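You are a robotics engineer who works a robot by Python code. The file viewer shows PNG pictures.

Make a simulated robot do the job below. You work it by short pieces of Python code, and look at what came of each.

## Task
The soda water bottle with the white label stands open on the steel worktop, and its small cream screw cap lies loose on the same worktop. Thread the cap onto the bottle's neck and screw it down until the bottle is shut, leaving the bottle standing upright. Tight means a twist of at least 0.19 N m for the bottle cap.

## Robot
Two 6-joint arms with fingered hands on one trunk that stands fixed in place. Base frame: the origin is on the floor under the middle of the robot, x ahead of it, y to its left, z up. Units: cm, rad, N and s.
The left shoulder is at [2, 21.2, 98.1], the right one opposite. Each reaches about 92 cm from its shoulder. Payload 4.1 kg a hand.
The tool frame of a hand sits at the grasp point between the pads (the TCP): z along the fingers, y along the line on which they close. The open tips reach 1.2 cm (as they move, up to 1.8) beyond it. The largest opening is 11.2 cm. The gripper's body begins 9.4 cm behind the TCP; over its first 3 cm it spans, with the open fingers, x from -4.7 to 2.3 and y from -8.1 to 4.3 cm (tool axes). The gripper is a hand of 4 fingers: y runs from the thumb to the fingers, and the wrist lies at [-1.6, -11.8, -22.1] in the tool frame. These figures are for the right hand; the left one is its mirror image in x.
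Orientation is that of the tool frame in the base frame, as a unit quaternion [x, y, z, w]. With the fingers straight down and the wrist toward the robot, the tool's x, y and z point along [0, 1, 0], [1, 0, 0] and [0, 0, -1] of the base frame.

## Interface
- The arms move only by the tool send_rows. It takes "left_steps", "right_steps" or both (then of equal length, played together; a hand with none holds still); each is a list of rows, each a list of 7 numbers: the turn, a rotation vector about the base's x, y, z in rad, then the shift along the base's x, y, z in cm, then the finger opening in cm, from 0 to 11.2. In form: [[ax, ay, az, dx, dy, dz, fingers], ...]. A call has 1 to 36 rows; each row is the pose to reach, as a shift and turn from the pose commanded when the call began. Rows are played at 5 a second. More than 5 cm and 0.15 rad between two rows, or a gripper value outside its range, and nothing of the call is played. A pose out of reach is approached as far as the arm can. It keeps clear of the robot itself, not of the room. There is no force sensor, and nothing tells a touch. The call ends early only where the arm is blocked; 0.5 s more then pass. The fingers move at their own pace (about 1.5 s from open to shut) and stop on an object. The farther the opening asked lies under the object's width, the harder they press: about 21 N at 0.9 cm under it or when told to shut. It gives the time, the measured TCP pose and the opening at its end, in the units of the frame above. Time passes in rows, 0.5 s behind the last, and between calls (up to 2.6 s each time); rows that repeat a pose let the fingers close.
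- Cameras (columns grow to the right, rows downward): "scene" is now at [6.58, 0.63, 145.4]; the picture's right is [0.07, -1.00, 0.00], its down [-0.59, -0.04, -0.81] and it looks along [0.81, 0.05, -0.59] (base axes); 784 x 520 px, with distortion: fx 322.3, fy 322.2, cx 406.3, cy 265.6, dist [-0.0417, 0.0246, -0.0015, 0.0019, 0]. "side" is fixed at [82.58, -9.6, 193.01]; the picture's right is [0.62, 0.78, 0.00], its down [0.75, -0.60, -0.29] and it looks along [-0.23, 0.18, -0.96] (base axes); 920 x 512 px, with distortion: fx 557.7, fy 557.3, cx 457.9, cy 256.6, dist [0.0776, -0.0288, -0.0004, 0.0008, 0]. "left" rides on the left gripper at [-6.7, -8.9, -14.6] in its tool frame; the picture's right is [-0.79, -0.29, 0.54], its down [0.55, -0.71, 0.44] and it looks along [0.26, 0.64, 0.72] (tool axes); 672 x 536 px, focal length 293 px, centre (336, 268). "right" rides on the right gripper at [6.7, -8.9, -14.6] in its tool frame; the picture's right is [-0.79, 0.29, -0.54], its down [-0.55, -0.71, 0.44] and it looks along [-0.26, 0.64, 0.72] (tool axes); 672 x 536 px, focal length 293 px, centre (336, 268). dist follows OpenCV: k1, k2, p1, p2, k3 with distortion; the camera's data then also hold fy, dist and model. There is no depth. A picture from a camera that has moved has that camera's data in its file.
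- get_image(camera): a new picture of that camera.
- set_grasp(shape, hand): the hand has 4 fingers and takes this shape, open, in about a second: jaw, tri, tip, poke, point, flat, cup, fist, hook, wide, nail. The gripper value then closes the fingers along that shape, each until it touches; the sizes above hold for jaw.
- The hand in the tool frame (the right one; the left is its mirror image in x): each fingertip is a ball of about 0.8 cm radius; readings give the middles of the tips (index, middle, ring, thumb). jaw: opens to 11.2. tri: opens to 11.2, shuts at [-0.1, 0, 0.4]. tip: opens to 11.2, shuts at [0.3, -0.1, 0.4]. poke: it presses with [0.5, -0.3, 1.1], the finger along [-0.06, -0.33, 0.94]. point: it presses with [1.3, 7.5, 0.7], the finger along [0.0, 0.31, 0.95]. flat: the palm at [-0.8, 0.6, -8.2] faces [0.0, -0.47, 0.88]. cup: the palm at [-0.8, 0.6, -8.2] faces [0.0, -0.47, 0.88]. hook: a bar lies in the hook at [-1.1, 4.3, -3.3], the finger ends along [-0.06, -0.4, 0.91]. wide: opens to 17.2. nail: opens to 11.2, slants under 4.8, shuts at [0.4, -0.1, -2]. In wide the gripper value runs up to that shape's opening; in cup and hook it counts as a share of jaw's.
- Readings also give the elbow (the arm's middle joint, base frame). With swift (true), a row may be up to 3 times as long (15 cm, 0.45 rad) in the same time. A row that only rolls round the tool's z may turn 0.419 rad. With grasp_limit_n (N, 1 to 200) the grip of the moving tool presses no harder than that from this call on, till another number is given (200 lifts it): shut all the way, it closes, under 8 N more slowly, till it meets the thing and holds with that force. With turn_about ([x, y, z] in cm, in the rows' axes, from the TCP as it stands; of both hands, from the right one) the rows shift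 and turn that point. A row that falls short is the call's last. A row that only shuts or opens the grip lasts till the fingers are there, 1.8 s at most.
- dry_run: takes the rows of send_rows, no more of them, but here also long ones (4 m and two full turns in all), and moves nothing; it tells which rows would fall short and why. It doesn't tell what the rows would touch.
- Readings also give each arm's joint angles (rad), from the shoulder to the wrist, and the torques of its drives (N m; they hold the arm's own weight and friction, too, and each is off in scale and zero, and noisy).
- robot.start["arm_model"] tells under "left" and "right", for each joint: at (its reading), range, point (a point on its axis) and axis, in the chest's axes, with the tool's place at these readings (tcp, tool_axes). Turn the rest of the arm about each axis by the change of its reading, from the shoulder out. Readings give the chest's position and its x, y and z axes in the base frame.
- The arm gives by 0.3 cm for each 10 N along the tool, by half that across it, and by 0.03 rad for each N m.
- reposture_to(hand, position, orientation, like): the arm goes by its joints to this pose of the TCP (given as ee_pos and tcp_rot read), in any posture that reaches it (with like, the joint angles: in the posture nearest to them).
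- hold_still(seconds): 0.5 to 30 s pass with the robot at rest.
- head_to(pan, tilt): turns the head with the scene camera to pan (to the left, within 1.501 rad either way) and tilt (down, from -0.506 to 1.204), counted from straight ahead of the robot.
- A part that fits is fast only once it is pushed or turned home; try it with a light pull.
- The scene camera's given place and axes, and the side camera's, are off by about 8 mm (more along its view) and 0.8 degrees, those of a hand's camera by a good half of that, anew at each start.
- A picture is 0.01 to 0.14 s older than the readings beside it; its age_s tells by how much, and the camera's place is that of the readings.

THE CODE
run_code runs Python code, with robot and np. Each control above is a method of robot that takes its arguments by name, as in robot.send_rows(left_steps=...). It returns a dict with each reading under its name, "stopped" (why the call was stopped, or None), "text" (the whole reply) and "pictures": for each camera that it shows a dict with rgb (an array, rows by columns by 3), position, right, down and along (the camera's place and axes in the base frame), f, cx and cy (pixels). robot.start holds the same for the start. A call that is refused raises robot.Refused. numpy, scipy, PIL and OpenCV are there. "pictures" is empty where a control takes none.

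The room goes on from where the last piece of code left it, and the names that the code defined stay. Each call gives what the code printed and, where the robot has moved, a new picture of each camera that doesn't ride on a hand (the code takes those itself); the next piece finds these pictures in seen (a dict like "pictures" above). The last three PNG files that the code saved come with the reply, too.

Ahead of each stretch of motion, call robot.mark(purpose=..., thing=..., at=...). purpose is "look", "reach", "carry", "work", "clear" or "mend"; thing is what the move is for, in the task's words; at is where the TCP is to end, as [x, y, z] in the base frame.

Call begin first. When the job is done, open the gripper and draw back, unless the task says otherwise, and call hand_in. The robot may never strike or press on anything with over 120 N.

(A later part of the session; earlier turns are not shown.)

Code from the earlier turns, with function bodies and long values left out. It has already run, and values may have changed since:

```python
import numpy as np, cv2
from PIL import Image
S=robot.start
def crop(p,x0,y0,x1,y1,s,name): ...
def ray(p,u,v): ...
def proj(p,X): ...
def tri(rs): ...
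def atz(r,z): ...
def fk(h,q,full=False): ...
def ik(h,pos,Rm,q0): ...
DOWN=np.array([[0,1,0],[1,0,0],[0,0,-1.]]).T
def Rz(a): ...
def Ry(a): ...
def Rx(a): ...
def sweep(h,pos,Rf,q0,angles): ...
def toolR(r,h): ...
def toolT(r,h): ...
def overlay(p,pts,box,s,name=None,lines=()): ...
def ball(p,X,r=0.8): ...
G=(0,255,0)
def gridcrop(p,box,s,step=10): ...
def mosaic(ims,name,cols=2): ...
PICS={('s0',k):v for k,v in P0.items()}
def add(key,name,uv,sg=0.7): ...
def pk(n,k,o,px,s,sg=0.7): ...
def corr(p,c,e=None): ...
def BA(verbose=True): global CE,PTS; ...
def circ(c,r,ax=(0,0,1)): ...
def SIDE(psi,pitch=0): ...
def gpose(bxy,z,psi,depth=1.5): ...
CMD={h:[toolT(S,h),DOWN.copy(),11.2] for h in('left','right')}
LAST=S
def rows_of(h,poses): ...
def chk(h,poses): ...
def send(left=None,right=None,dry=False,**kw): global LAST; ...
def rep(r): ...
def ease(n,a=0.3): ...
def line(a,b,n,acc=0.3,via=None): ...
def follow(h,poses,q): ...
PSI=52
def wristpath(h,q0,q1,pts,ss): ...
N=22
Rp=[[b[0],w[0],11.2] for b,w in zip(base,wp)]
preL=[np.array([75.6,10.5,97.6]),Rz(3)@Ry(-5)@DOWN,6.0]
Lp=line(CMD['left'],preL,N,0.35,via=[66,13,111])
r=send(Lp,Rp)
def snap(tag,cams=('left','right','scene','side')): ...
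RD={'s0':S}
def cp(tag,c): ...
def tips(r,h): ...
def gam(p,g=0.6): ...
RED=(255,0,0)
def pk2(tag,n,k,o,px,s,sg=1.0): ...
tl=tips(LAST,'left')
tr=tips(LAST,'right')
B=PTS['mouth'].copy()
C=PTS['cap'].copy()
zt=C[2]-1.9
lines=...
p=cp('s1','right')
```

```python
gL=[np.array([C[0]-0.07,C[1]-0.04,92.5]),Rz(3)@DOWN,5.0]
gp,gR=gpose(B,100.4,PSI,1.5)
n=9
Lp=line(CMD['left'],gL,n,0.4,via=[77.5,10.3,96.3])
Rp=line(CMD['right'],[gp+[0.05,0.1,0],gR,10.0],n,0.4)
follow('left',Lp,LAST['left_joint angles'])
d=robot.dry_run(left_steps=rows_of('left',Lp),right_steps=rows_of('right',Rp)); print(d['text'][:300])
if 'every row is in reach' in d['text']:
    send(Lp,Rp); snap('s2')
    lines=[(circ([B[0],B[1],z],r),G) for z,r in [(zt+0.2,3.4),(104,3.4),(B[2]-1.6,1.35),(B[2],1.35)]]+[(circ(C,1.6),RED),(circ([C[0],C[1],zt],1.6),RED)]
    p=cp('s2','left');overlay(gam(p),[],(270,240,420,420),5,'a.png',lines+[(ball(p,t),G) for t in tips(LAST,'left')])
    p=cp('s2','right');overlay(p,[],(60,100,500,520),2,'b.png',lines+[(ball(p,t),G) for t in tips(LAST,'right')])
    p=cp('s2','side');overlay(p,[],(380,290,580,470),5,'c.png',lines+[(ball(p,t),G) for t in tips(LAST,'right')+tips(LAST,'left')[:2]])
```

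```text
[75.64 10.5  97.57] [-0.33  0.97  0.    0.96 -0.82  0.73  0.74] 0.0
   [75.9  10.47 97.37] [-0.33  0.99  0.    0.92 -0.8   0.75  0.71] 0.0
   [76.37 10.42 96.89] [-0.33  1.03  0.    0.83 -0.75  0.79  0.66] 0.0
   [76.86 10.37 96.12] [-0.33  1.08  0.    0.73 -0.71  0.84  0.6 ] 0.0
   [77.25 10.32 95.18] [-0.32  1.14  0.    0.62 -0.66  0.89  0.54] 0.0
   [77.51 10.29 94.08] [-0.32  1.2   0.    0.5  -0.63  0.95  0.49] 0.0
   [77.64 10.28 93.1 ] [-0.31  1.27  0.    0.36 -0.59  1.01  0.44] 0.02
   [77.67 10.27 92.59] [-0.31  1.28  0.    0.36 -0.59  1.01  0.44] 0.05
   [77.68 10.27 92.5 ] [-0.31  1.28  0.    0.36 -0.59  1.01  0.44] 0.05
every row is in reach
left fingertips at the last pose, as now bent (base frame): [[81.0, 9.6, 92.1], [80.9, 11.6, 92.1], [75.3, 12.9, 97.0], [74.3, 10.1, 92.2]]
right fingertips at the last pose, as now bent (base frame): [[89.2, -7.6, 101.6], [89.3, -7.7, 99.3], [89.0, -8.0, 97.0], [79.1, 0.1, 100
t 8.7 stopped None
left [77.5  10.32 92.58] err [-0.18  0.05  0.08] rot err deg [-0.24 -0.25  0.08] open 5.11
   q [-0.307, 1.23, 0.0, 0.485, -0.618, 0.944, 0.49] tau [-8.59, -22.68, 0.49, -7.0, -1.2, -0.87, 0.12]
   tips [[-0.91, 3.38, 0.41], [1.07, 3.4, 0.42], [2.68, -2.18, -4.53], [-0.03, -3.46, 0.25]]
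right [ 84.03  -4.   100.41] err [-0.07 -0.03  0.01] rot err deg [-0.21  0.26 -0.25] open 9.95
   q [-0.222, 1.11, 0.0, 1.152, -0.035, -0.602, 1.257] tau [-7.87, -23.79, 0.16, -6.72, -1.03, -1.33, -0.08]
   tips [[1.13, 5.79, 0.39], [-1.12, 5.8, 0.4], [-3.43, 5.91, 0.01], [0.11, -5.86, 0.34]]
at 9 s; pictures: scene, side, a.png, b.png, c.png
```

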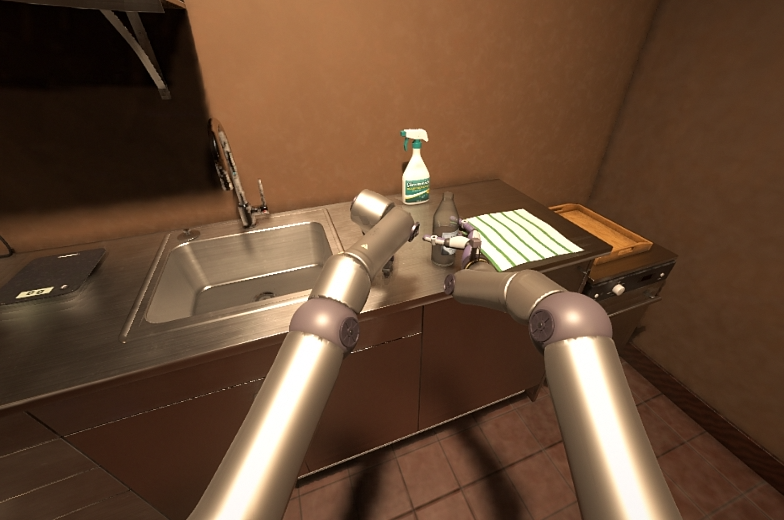

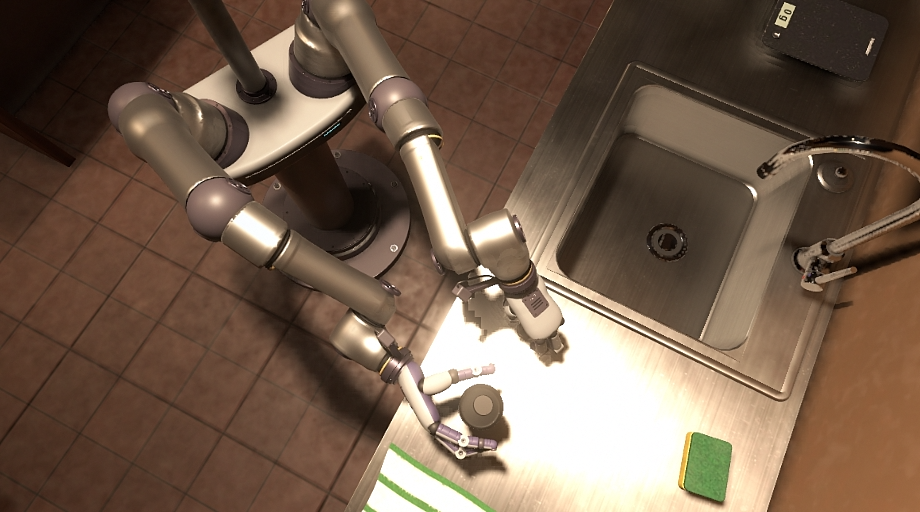

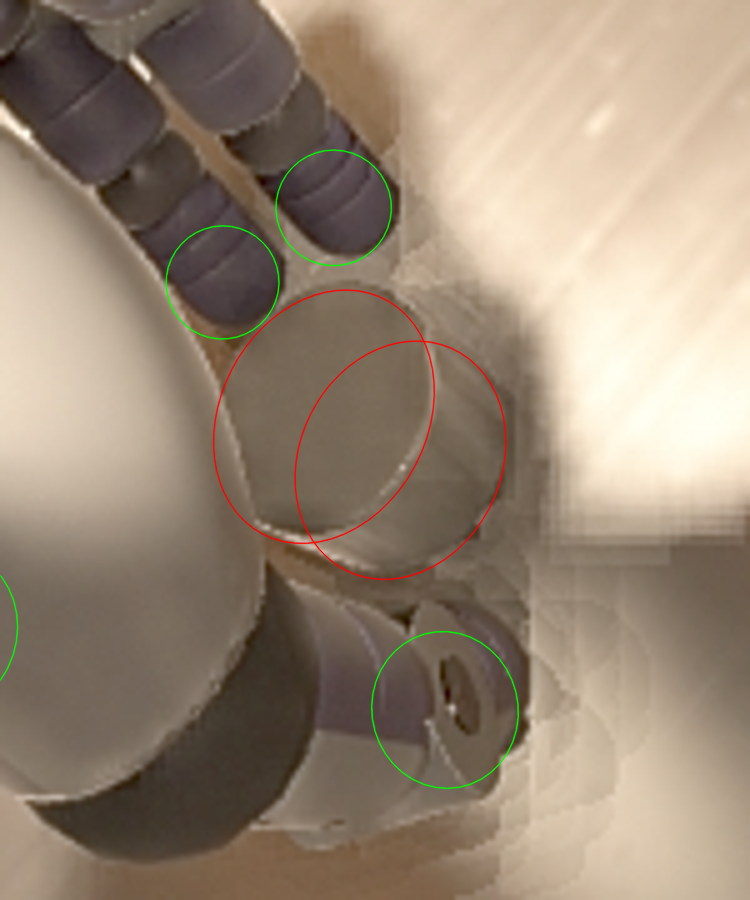

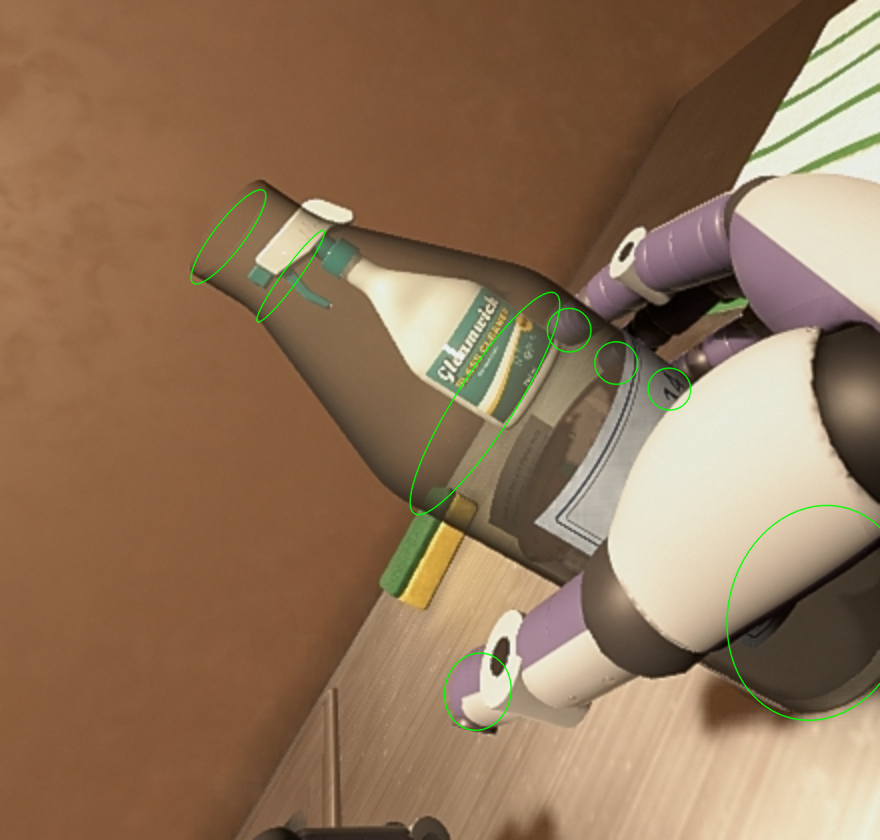

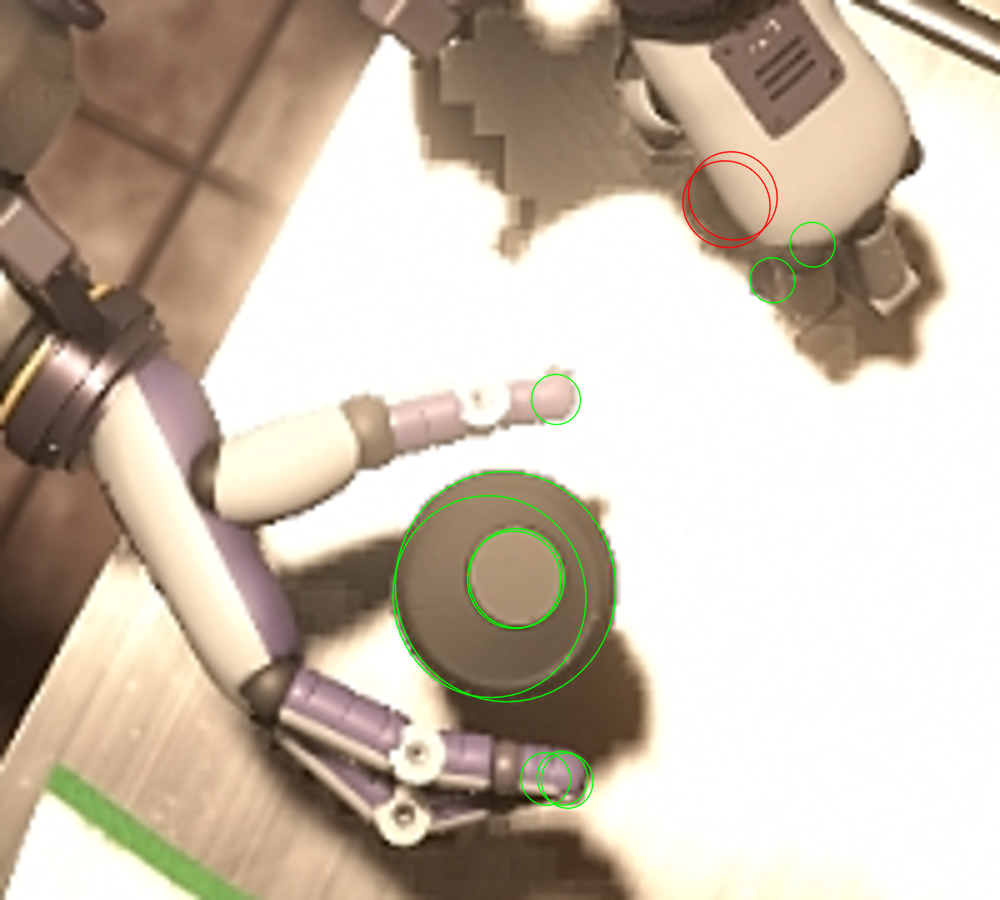

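```python
Lp=[[CMD['left'][0],CMD['left'][1],o] for o in (3.6,2.7,1.8)]
Rp=[[CMD['right'][0],CMD['right'][1],o] for o in (7.6,6.4,5.3)]
send(Lp,Rp); snap('s3')
p=cp('s3','left');overlay(gam(p),[],(270,240,420,420),5,'a.png',lines+[(ball(p,t),G) for t in tips(LAST,'left')])
p=cp('s3','right');overlay(p,[],(60,100,500,520),2,'b.png',lines+[(ball(p,t),G) for t in tips(LAST,'right')])
p=cp('s3','side');overlay(p,[],(380,290,580,470),5,'c.png',lines+[(ball(p,t),G) for t in tips(LAST,'right')+tips(LAST,'left')[:2]])
```

```text
t 11.6 stopped None
left [77.49 10.31 92.59] err [-0.19  0.04  0.09] rot err deg [-0.24 -0.25  0.08] open 2.5
   q [-0.309, 1.23, 0.0, 0.485, -0.618, 0.944, 0.49] tau [-8.59, -22.21, 0.34, -7.03, -1.2, -0.87, 0.09]
   tips [[-0.85, 2.05, 0.42], [1.12, 2.04, 0.39], [2.7, -2.48, -6.32], [-0.08, -2.04, 0.33]]
right [ 84.06  -4.01 100.41] err [-0.04 -0.04  0.01] rot err deg [-0.14  0.11 -0.25] open 5.42
   q [-0.222, 1.112, 0.0, 1.15, -0.037, -0.6, 1.257] tau [-7.87, -23.79, 0.16, -7.03, -1.04, -1.16, -0.06]
   tips [[0.97, 3.54, 0.42], [-1.08, 3.49, 0.42], [-3.22, 3.61, -0.02], [0.01, -3.59, 0.31]]
at 12 s; pictures: scene, side, a.png, b.png, c.png
```

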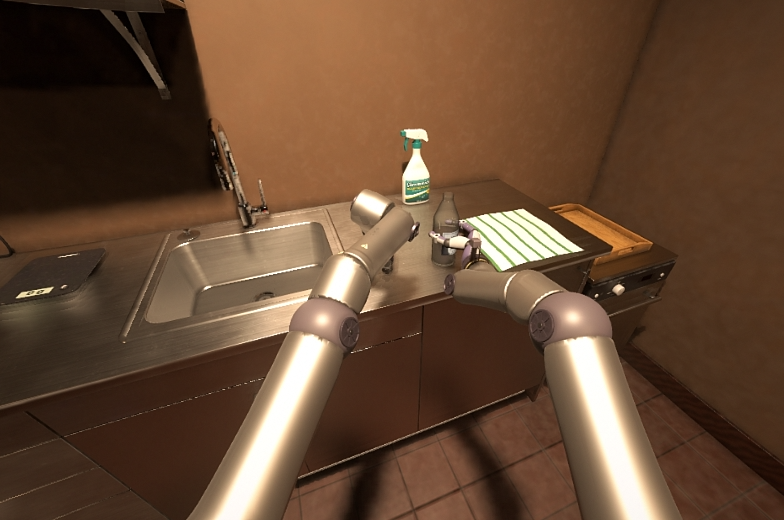

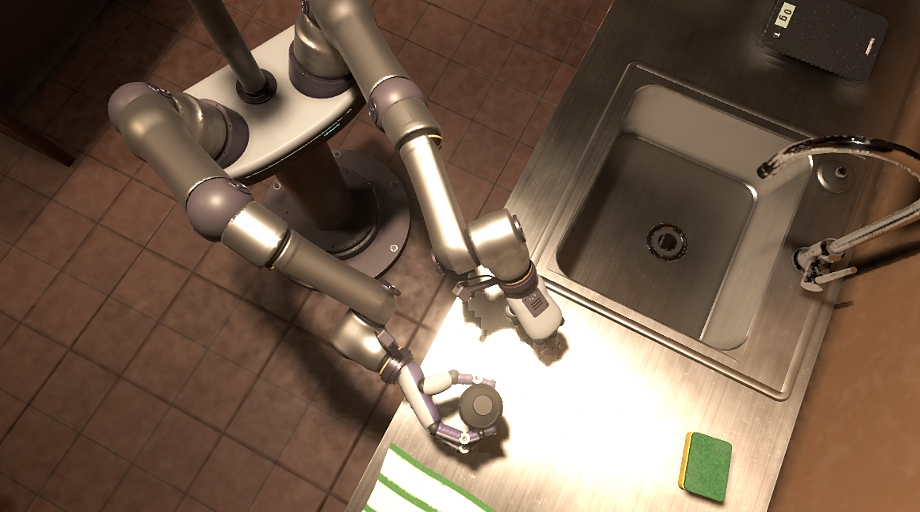

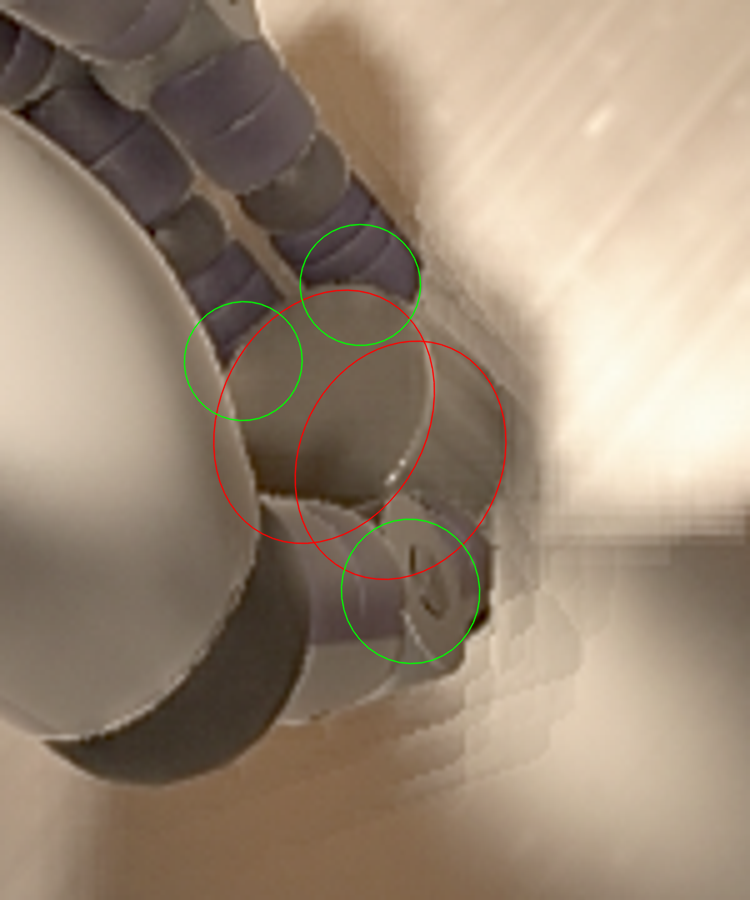

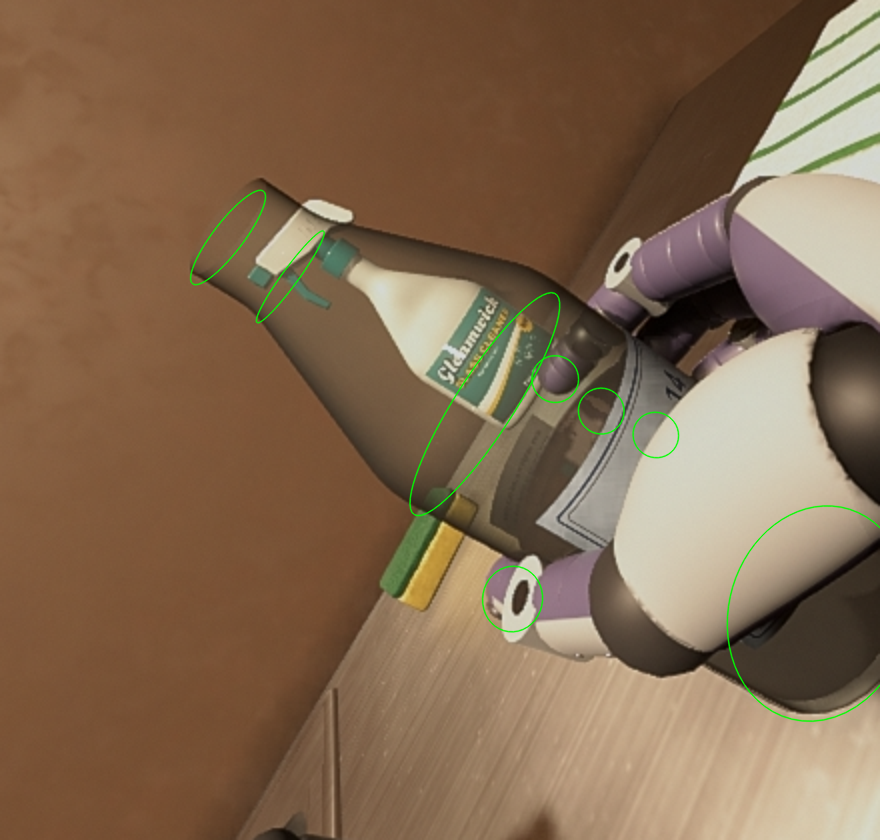

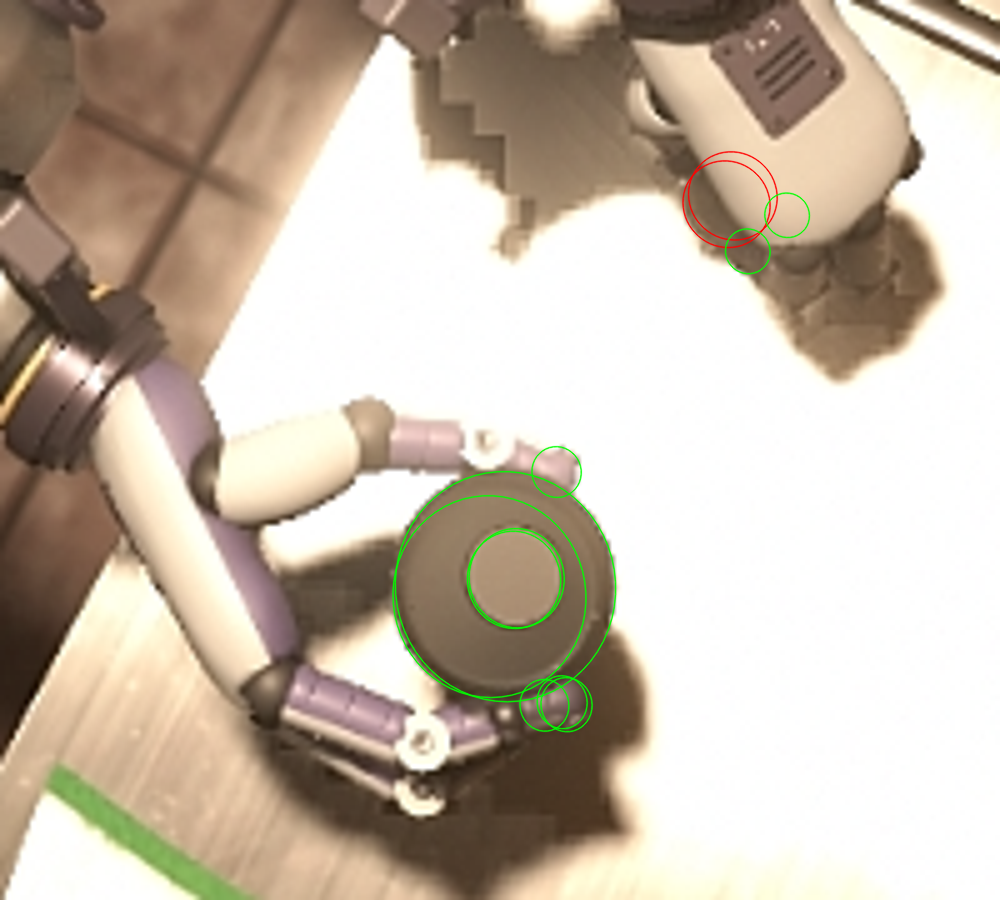

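```python
Lp=[[CMD['left'][0],CMD['left'][1],1.2]]
Rp=[[CMD['right'][0],CMD['right'][1],3.6]]
send(Lp,Rp); snap('s4')
p=cp('s4','left');overlay(gam(p),[],(270,240,420,420),5,'a.png',lines+[(ball(p,t),G) for t in tips(LAST,'left')])
p=cp('s4','right');overlay(p,[],(60,100,500,520),2,'b.png',lines+[(ball(p,t),G) for t in tips(LAST,'right')])
p=cp('s4','side');overlay(p,[],(380,290,580,470),5,'c.png',lines+[(ball(p,t),G) for t in tips(LAST,'right')+tips(LAST,'left')[:2]])
```

```text
t 12.6 stopped None
left [77.49 10.31 92.59] err [-0.19  0.04  0.09] rot err deg [-0.24 -0.25  0.08] open 2.52
   q [-0.309, 1.23, 0.0, 0.485, -0.618, 0.944, 0.49] tau [-8.54, -22.35, 0.41, -7.1, -1.2, -0.88, 0.12]
   tips [[-0.85, 2.05, 0.42], [1.12, 2.04, 0.39], [2.79, -2.38, -6.28], [-0.08, -2.04, 0.33]]
right [ 84.05  -3.99 100.41] err [-0.05 -0.02  0.01] rot err deg [-0.25  0.15 -0.21] open 5.3
   q [-0.222, 1.112, 0.0, 1.15, -0.035, -0.602, 1.255] tau [-7.63, -23.92, 0.21, -6.71, -0.85, -1.38, -0.06]
   tips [[0.94, 3.41, 0.39], [-1.07, 3.29, 0.39], [-3.16, 3.52, -0.01], [0.02, -3.31, 0.35]]
at 13 s; pictures: scene, side, a.png, b.png, c.png
```

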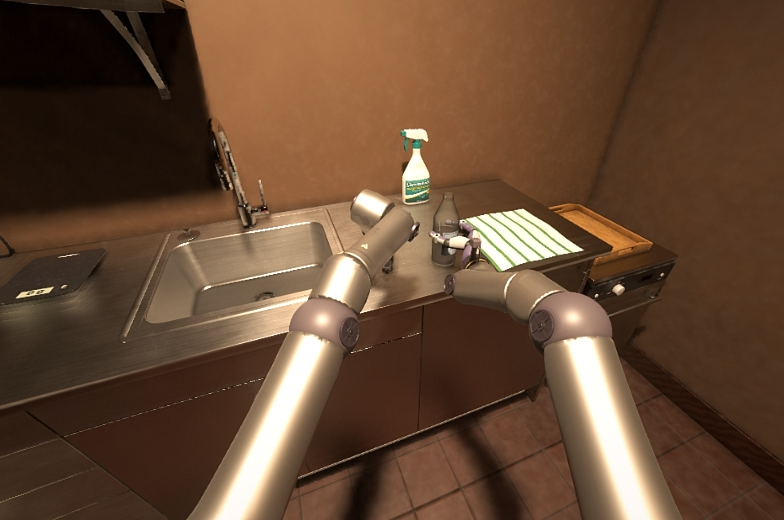

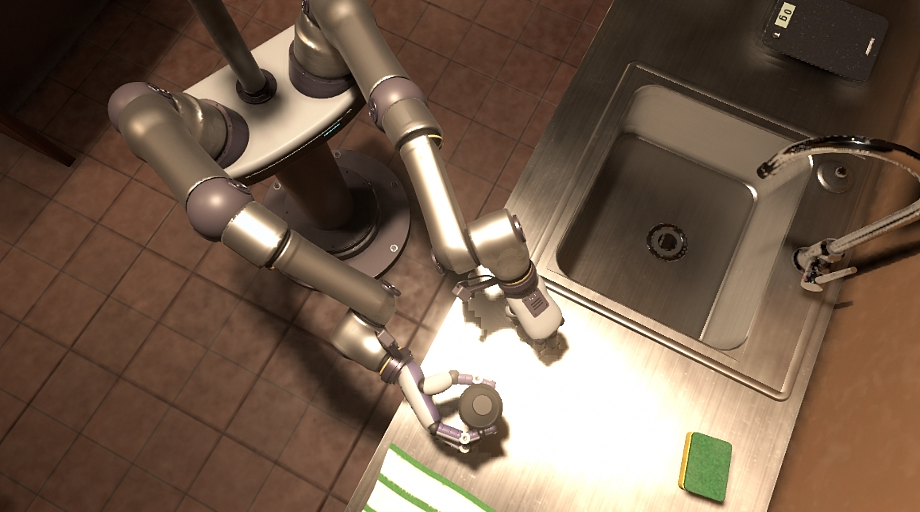

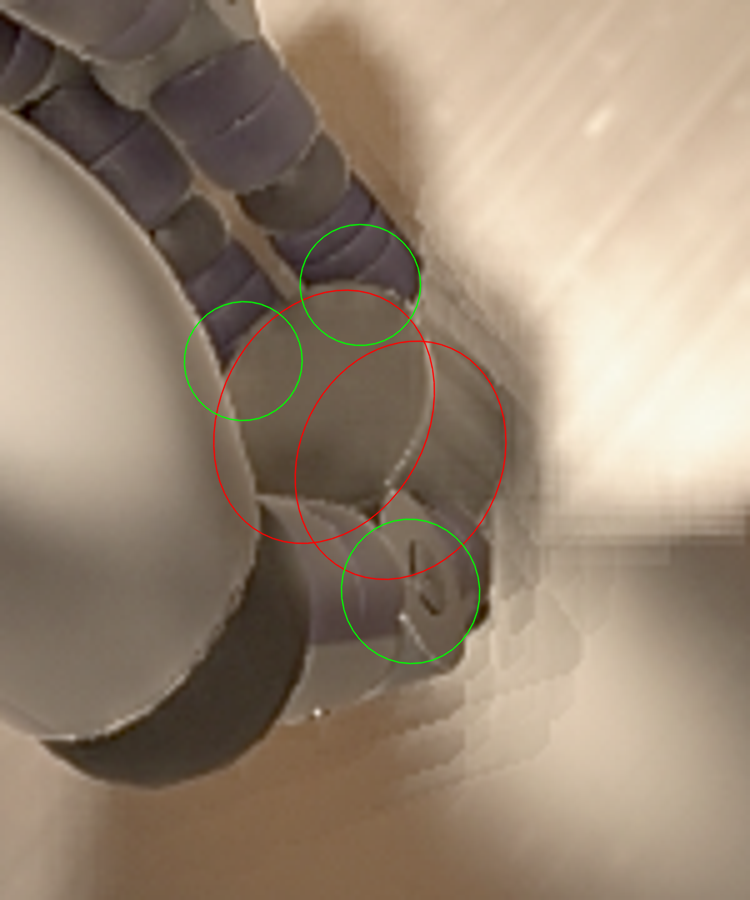

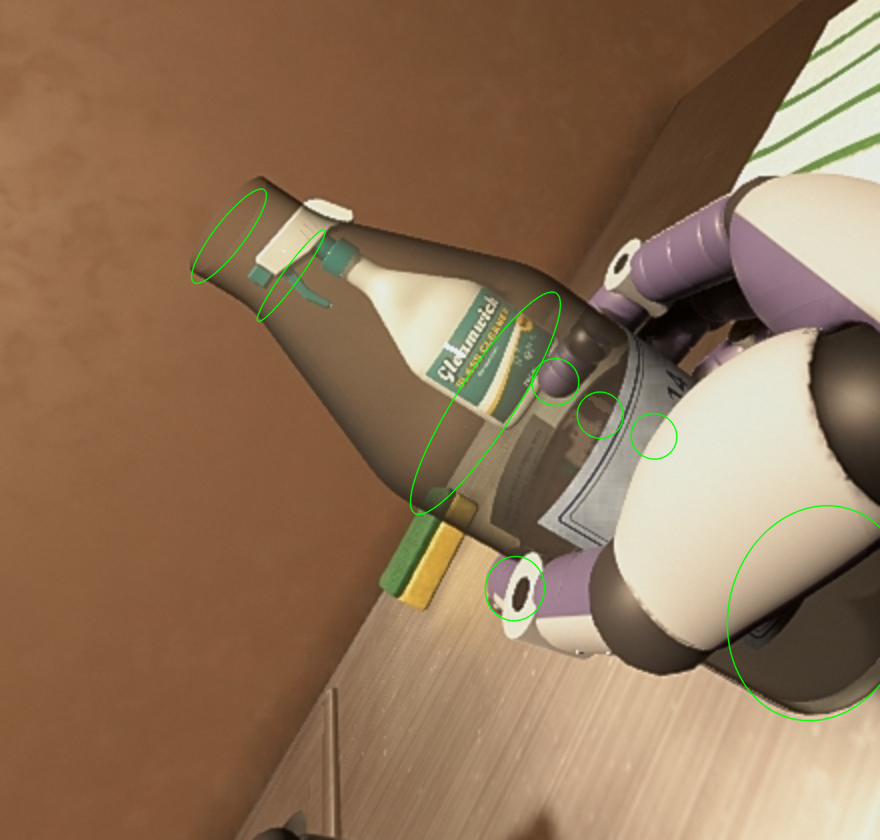

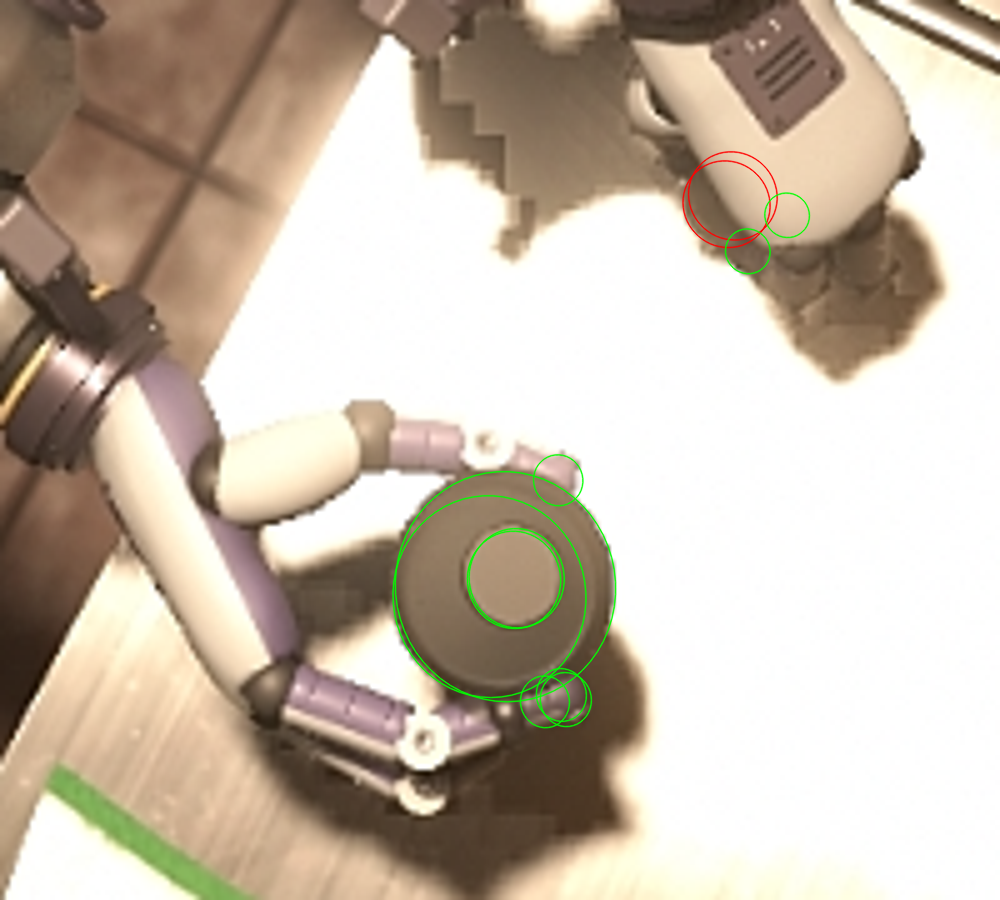

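```python
robot.mark(purpose='carry',thing='screw cap and soda water bottle, to where the hand can turn the cap from above',at=[46,6,107])
GRASP_R=[CMD['right'][0].copy(),CMD['right'][1].copy()]
n=7
Lp=line(CMD['left'],[np.array([73.5,11.2,98.0]),Rz(5)@DOWN,1.2],n,0.45,via=[76.4,10.5,95.6])
Rp=line(CMD['right'],[CMD['right'][0]+[-2.0,-0.4,3.2],gR,3.6],n,0.45,via=CMD['right'][0]+[0,0,2.4])
d=robot.dry_run(left_steps=rows_of('left',Lp),right_steps=rows_of('right',Rp)); print(d['text'][:200])
if 'every row is in reach' in d['text']:
    send(Lp,Rp); snap('s5')
    def attach(X,r0,r1,h): return (np.atleast_2d(X)-toolT(r0,h))@toolR(r0,h)@toolR(r1,h).T+toolT(r1,h)
    l2=[(attach(L_,RD['s4'],LAST,'right' if c==G else 'left'),c) for L_,c in lines]
    p=cp('s5','left');overlay(gam(p),[],(270,240,420,420),5,'a.png',l2)
    p=cp('s5','right');overlay(p,[],(60,100,500,520),2,'b.png',l2)
    p=cp('s5','side');overlay(p,[],(380,290,580,470),5,'c.png',l2)
```

```text
every row is in reach
left fingertips at the last pose, as now bent (base frame): [[75.6, 10.6, 97.6], [75.4, 12.5, 97.6], [70.9, 13.8, 104.3], [71.5, 11.0, 97.7]]
right fingertips at the last pose, a
t 14.4 stopped None
left [73.47 11.32 97.91] err [-0.03  0.12 -0.09] rot err deg [-0.23 -0.25 -0.22] open 2.52
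   q [-0.342, 0.951, 0.0, 0.927, -0.73, 0.848, 0.686] tau [-7.76, -19.84, 0.41, -7.6, -1.18, -0.67, 0.07]
   tips [[-0.85, 2.05, 0.42], [1.12, 2.04, 0.39], [2.79, -2.38, -6.28], [-0.04, -1.97, 0.29]]
right [ 81.94  -4.48 103.41] err [-0.16 -0.11 -0.19] rot err deg [-0.07  0.15 -0.17] open 5.22
   q [-0.243, 1.007, 0.0, 1.271, 0.0, -0.616, 1.23] tau [-9.88, -28.12, 0.1, -9.92, -1.52, -2.78, 0.14]
   tips [[0.94, 3.41, 0.39], [-1.07, 3.29, 0.39], [-3.18, 3.47, -0.06], [-0.11, -3.33, 0.29]]
at 14 s; pictures: scene, side, a.png, b.png, c.png
```

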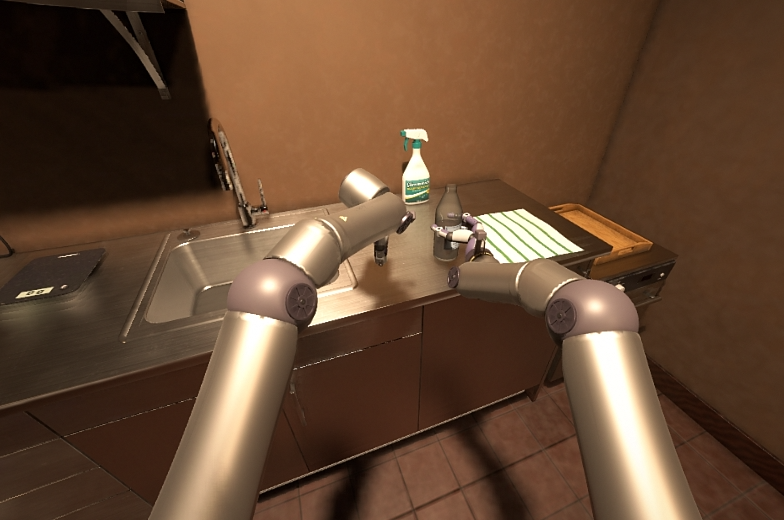

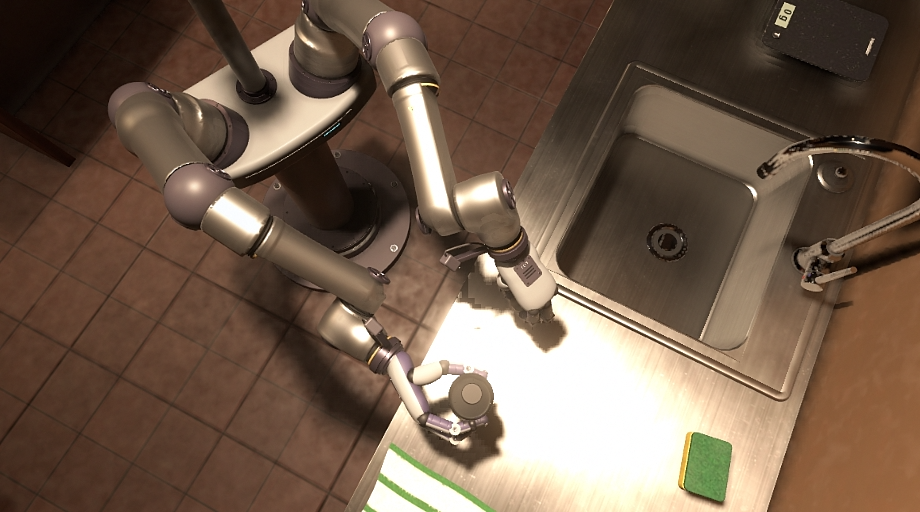

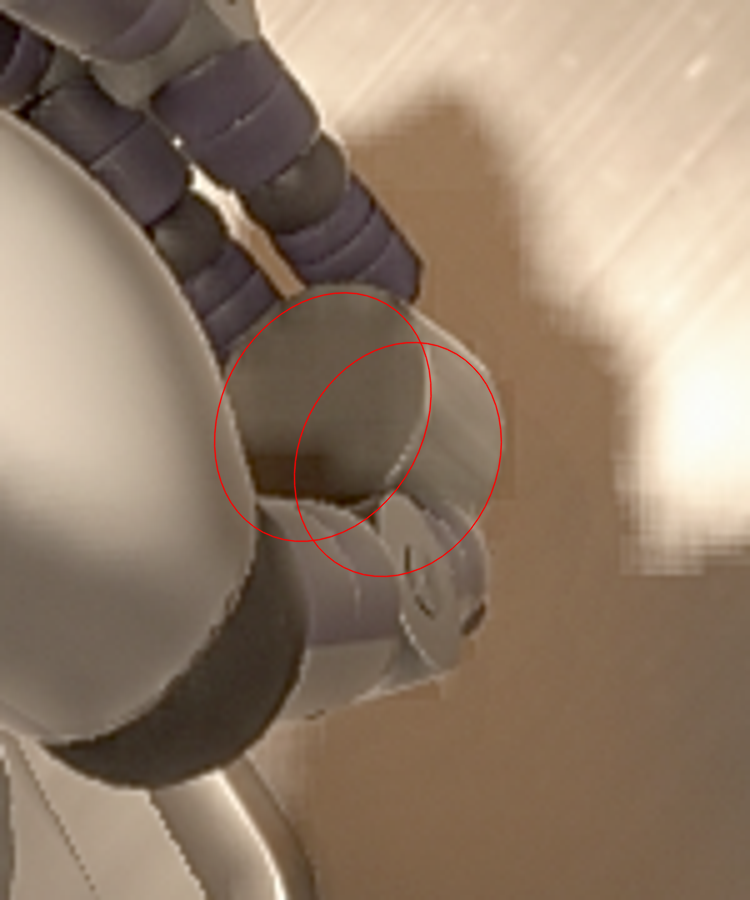

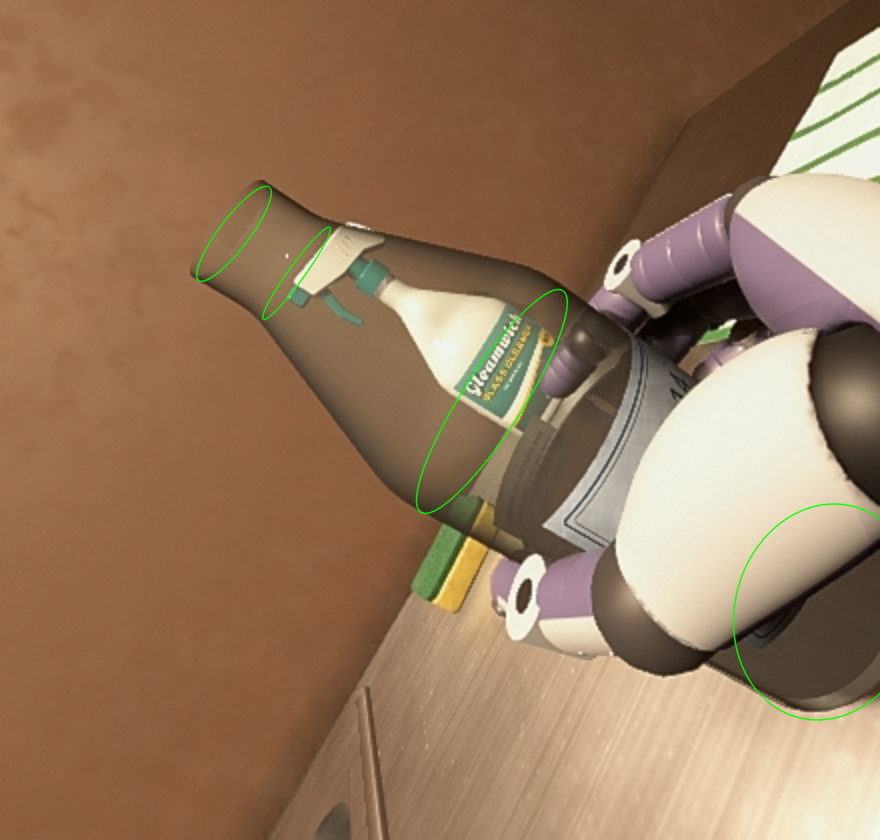

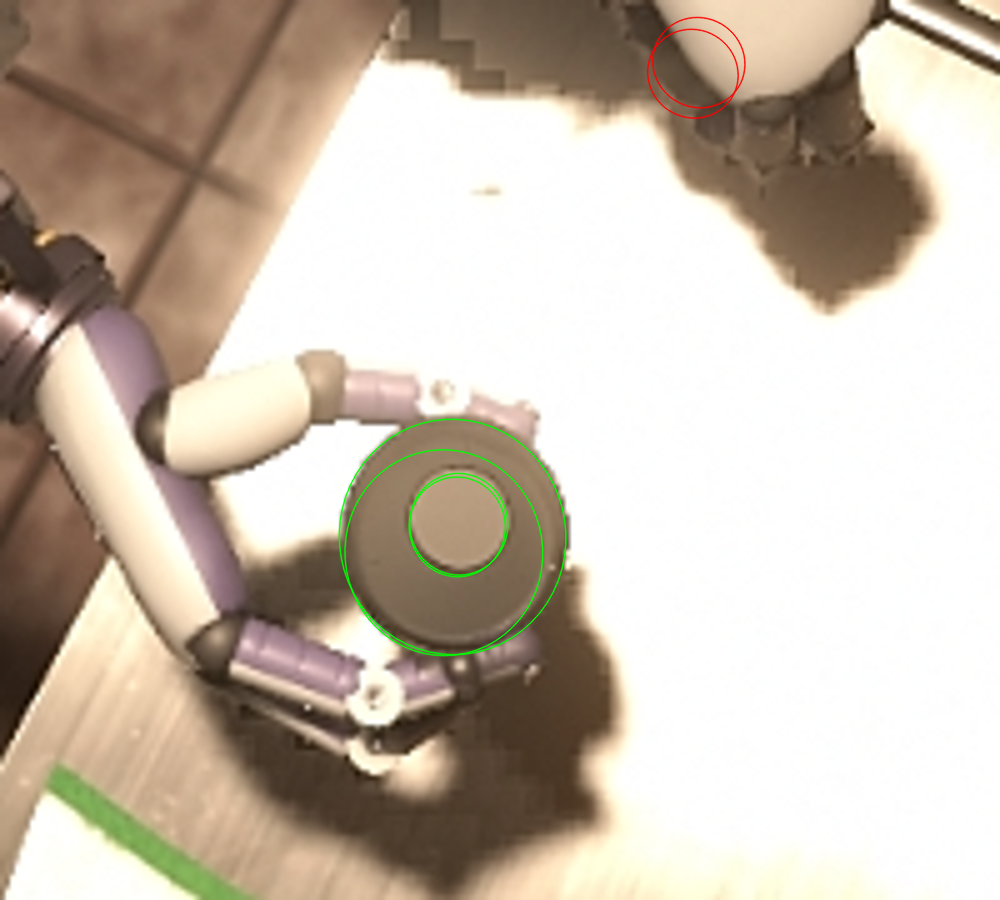

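```python
ST=np.array([46,6,103.]); PS2=95; YAW0=105
def sstep(x): x=np.clip(x,0,1); return x*x*(3-2*x)
N=30; NR=25
b0=CMD['right'][0]-1.5*gR[:,2]; b1=np.array([ST[0],ST[1],ST[2]-10.83+0.15])
Rp=[]
for s in list(ease(NR,0.35))+[1]*(N-NR):
    xy=(1-s)**2*b0[:2]+2*s*(1-s)*np.array([58,-5])+s*s*b1[:2]
    z=b0[2]+(b1[2]-b0[2])*sstep((s-0.5)/0.5)
    p,R=gpose(xy,z,PSI+(PS2-PSI)*s,1.5); Rp.append([p,R,3.6])
l0=CMD['left'][0]; l3=ST+[0,0,3.4]; l1=np.array([58,22,110.]); l2=np.array([46,16,114.])
Lp=[]
for s in ease(N,0.3):
    p=(1-s)**3*l0+3*s*(1-s)**2*l1+3*s*s*(1-s)*l2+s**3*l3
    Lp.append([p,Rz(5+(YAW0-5)*s**1.3)@DOWN,1.2])
lpts=np.array([[0,0,1.6],[0,-3,0],[0,3,0],[0,-5,-5],[0,6,-5],[5,4,-6],[-6.7,-8.9,-14.6],[0,-8,-12],[1.6,-11.8,-22]])
def segd(P,a,b):
    t=np.clip((P-a)@(b-a)/((b-a)@(b-a)),0,1); return np.linalg.norm(P-(a+t[:,None]*(b-a)),axis=1)
ql=LAST['left_joint angles'];qr=LAST['right_joint angles']
for l,r_ in zip(Lp,Rp):
    c=r_[0]-1.5*r_[1][:,2]; P=l[0]+lpts@l[1].T
    ql,e1=ik('left',l[0],l[1],ql);qr,e2=ik('right',r_[0],r_[1],qr)
    pl=fk('left',ql,True)[2];pr=fk('right',qr,True)[2]
    A=np.array([pl[3]+(pl[5]-pl[3])*t for t in np.linspace(0,1,8)])
    arm=min(segd(A,pr[3],pr[5]).min(),segd(A,pr[1],pr[3]).min())
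    print(l[0],c,'edge %.1f bottom %.1f'%(60.9-c[:2]@[0.917,0.399]-3.4,c[2]-9.6),'L-bottle %.1f'%segd(P,c-[0,0,9],c+[0,0,10.8]).min(),'arms %.0f'%arm,round(e1+e2,2),ql[[4,5,6]],qr[[3,4,5]])
print(chk('left',Lp),chk('right',Rp))
d=robot.dry_run(left_steps=rows_of('left',Lp),right_steps=rows_of('right',Rp)); print(d['text'][:300])
```

```text
[73.48 11.22 98.02] [ 81.14  -5.55 103.6 ] edge -14.7 bottom 94.0 L-bottle 17.4 arms 32 0.0 [-0.73  0.86  0.69] [ 1.26 -0.01 -0.61]
[73.32 11.32 98.14] [ 80.93  -5.55 103.6 ] edge -14.5 bottom 94.0 L-bottle 17.5 arms 32 0.0 [-0.74  0.85  0.69] [ 1.27 -0.01 -0.62]
[72.92 11.6  98.44] [ 80.39  -5.53 103.6 ] edge -14.0 bottom 94.0 L-bottle 17.7 arms 33 0.0 [-0.75  0.85  0.71] [ 1.31 -0.03 -0.63]
[72.2  12.07 99.  ] [ 79.41  -5.5  103.6 ] edge -13.1 bottom 94.0 L-bottle 18.2 arms 34 0.0 [-0.77  0.84  0.74] [ 1.37 -0.06 -0.66]
[71.11 12.75 99.81] [ 77.96  -5.42 103.6 ] edge -11.8 bottom 94.0 L-bottle 18.1 arms 35 0.0 [-0.79  0.83  0.79] [ 1.45 -0.09 -0.7 ]
[ 69.67  13.57 100.85] [ 76.06  -5.29 103.6 ] edge -10.1 bottom 94.0 L-bottle 17.9 arms 36 0.0 [-0.83  0.83  0.86] [ 1.54 -0.14 -0.75]
[ 67.95  14.45 102.06] [ 73.81  -5.09 103.6 ] edge -8.2 bottom 94.0 L-bottle 17.5 arms 37 0.0 [-0.87  0.84  0.94] [ 1.65 -0.18 -0.81]
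[ 66.05  15.27 103.34] [ 71.36  -4.78 103.6 ] edge -6.0 bottom 94.0 L-bottle 17.0 arms 38 0.0 [-0.91  0.87  1.03] [ 1.76 -0.24 -0.86]
[ 64.09  15.96 104.59] [ 68.87  -4.39 103.6 ] edge -3.9 bottom 94.0 L-bottle 16.5 arms 39 0.0 [-0.94  0.91  1.13] [ 1.85 -0.29 -0.91]
[ 62.18  16.46 105.73] [ 66.45  -3.92 103.6 ] edge -1.9 bottom 94.0 L-bottle 15.8 arms 40 0.0 [-0.96  0.96  1.22] [ 1.94 -0.33 -0.95]
[ 60.35  16.78 106.74] [ 64.12  -3.36 103.6 ] edge 0.0 bottom 94.0 L-bottle 15.1 arms 40 0.0 [-0.98  1.02  1.31] [ 2.02 -0.38 -0.99]
[ 58.61  16.93 107.64] [ 61.87  -2.73 103.6 ] edge 1.9 bottom 94.0 L-bottle 14.2 arms 40 0.0 [-0.99  1.09  1.39] [ 2.09 -0.42 -1.03]
[ 56.95  16.91 108.41] [ 59.71  -2.02 103.47] edge 3.6 bottom 93.9 L-bottle 13.5 arms 39 0.0 [-0.99  1.16  1.48] [ 2.16 -0.46 -1.06]
[ 55.39  16.73 109.05] [ 57.63  -1.23 102.58] edge 5.1 bottom 93.0 L-bottle 13.3 arms 39 0.0 [-0.98  1.23  1.56] [ 2.22 -0.5  -1.11]
[ 53.93  16.4  109.55] [ 55.63  -0.36 101.04] edge 6.6 bottom 91.4 L-bottle 13.9 arms 38 0.0 [-0.97  1.31  1.65] [ 2.27 -0.54 -1.17]
[ 52.57  15.93 109.93] [53.72  0.59 99.11] edge 8.0 bottom 89.5 L-bottle 13.2 arms 37 0.0 [-0.96  1.39  1.74] [ 2.32 -0.58 -1.23]
[ 51.33  15.32 110.17] [51.91  1.61 97.05] edge 9.3 bottom 87.4 L-bottle 11.7 arms 35 0.0 [-0.93  1.46  1.82] [ 2.36 -0.62 -1.29]
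[ 50.2   14.59 110.27] [50.25  2.66 95.18] edge 10.4 bottom 85.6 L-bottle 10.3 arms 33 0.0 [-0.9   1.54  1.91] [ 2.38 -0.65 -1.34]
[ 49.19  13.75 110.23] [48.85  3.65 93.78] edge 11.2 bottom 84.2 L-bottle 9.3 arms 31 0.0 [-0.87  1.61  2.  ] [ 2.4  -0.68 -1.38]
[ 48.31  12.8  110.05] [47.74  4.51 92.92] edge 11.9 bottom 83.3 L-bottle 8.3 arms 30 0.0 [-0.83  1.68  2.09] [ 2.41 -0.71 -1.4 ]
[ 47.56  11.74 109.72] [46.93  5.18 92.51] edge 12.4 bottom 82.9 L-bottle 7.4 arms 28 0.0 [-0.79  1.75  2.18] [ 2.42 -0.72 -1.41]
[ 46.96  10.61 109.25] [46.4   5.63 92.36] edge 12.7 bottom 82.8 L-bottle 6.4 arms 27 0.0 [-0.75  1.81  2.27] [ 2.43 -0.73 -1.41]
[ 46.52   9.47 108.68] [46.12  5.89 92.32] edge 12.9 bottom 82.7 L-bottle 5.4 arms 26 0.0 [-0.7   1.86  2.36] [ 2.43 -0.73 -1.41]
[ 46.25   8.41 108.06] [46.02  5.99 92.32] edge 12.9 bottom 82.7 L-bottle 4.1 arms 25 0.0 [-0.66  1.91  2.44] [ 2.43 -0.73 -1.41]
[ 46.09   7.52 107.49] [46.    6.   92.32] edge 12.9 bottom 82.7 L-bottle 3.2 arms 24 0.0 [-0.63  1.95  2.5 ] [ 2.43 -0.73 -1.41]
[ 46.03   6.83 107.01] [46.    6.   92.32] edge 12.9 bottom 82.7 L-bottle 2.4 arms 24 0.0 [-0.6   1.97  2.55] [ 2.43 -0.73 -1.41]
[ 46.01   6.37 106.67] [46.    6.   92.32] edge 12.9 bottom 82.7 L-bottle 2.0 arms 24 0.0 [-0.58  1.99  2.58] [ 2.43 -0.73 -1.41]
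[ 46.     6.11 106.48] [46.    6.   92.32] edge 12.9 bottom 82.7 L-bottle 1.8 arms 23 0.0 [-0.57  2.    2.6 ] [ 2.43 -0.73 -1.41]
[ 46.     6.01 106.41] [46.    6.   92.32] edge 12.9 bottom 82.7 L-bottle 1.7 arms 23 0.0 [-0.57  2.    2.61] [ 2.43 -0.73 -1.41]
[ 46.    6.  106.4] [46.    6.   92.32] edge 12.9 bottom 82.7 L-bottle 1.7 arms 23 0.0 [-0.57  2.    2.61] [ 2.43 -0.73 -1.41]
(np.float64(2.4354677788191967), 0.1003620946229867) (np.float64(2.9781334766090284), 0.04618409712969642)
every row is in reach
left fingertips at the last pose, as now bent (base frame): [[46.2, 8.3, 106.0], [44.4, 7.7, 106.0], [43.9, 3.0, 112.7], [46.5, 4.1, 106.1]]
right fingertips at the last pose, as now bent (base frame): [[49.1, 8.1, 93.3], [49.0, 8.1, 91.3], [49.2, 7.7, 89.2], [42.4, 7.4, 92.2]]
at 14 s; pictures: scene, side
```

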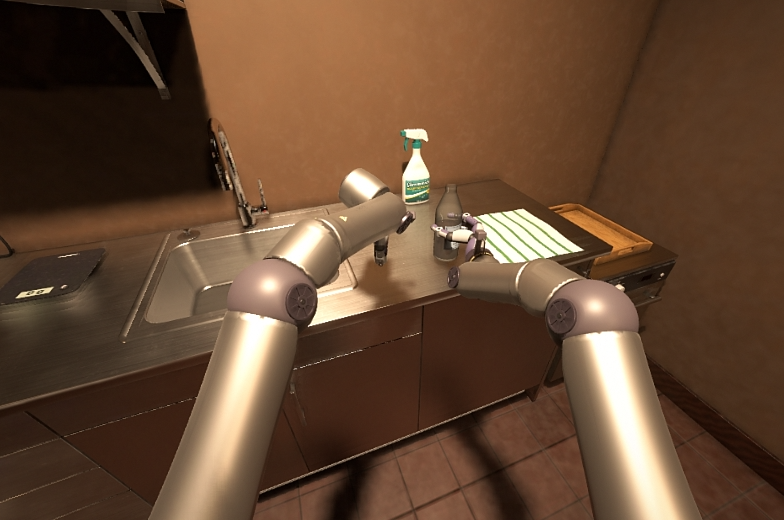

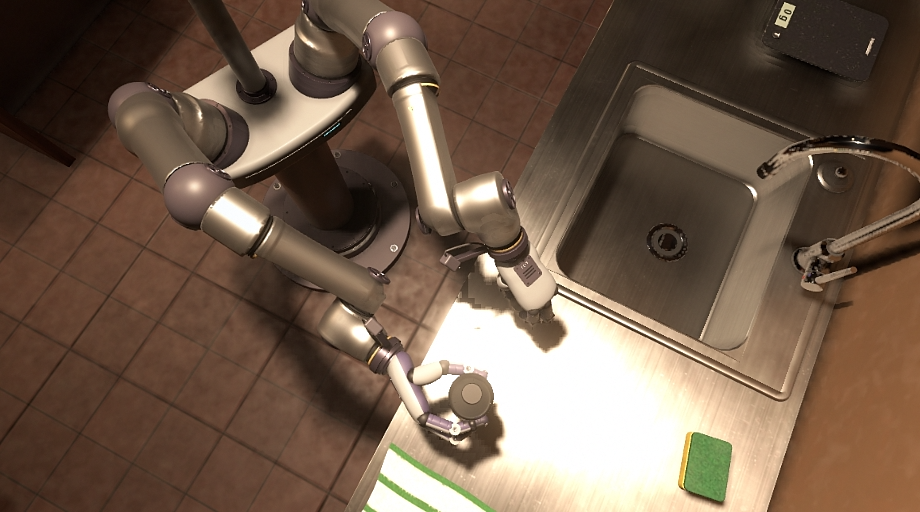

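```python
YAW0=100; l3=ST+[0,0,3.1]
Lp=[]
for s in ease(N,0.3):
    p=(1-s)**3*l0+3*s*(1-s)**2*l1+3*s*s*(1-s)*l2+s**3*l3
    Lp.append([p,Rz(5+(YAW0-5)*s**1.3)@DOWN,1.2])
send(Lp,Rp); snap('s6')
Image.fromarray(PICS[('s6','left')]['rgb']).save('a.png');Image.fromarray(PICS[('s6','right')]['rgb']).save('b.png')
```

```text
t 20.5 stopped None
left [ 45.88   6.11 106.08] err [-0.12  0.11 -0.02] rot err deg [ 0.1   0.12 -0.13] open 2.5
   q [-0.77, 0.763, 0.0, 1.243, -0.597, 1.944, 2.555] tau [-4.94, -14.75, 0.44, -5.99, -1.46, 0.69, 0.05]
   tips [[-0.85, 2.05, 0.42], [1.12, 2.04, 0.39], [2.79, -2.38, -6.28], [-0.04, -1.97, 0.29]]
right [45.83  7.59 92.31] err [-0.04  0.1  -0.01] rot err deg [ 0.   -0.11 -0.41] open 5.12
   q [-0.222, 0.902, 0.0, 2.436, -0.726, -1.424, 1.241] tau [-6.28, -19.77, 0.08, -3.44, -1.24, -2.67, 0.18]
   tips [[0.94, 3.41, 0.39], [-1.07, 3.29, 0.39], [-3.07, 3.38, 0.06], [-0.03, -3.33, 0.29]]
at 21 s; pictures: scene, side, a.png, b.png
```

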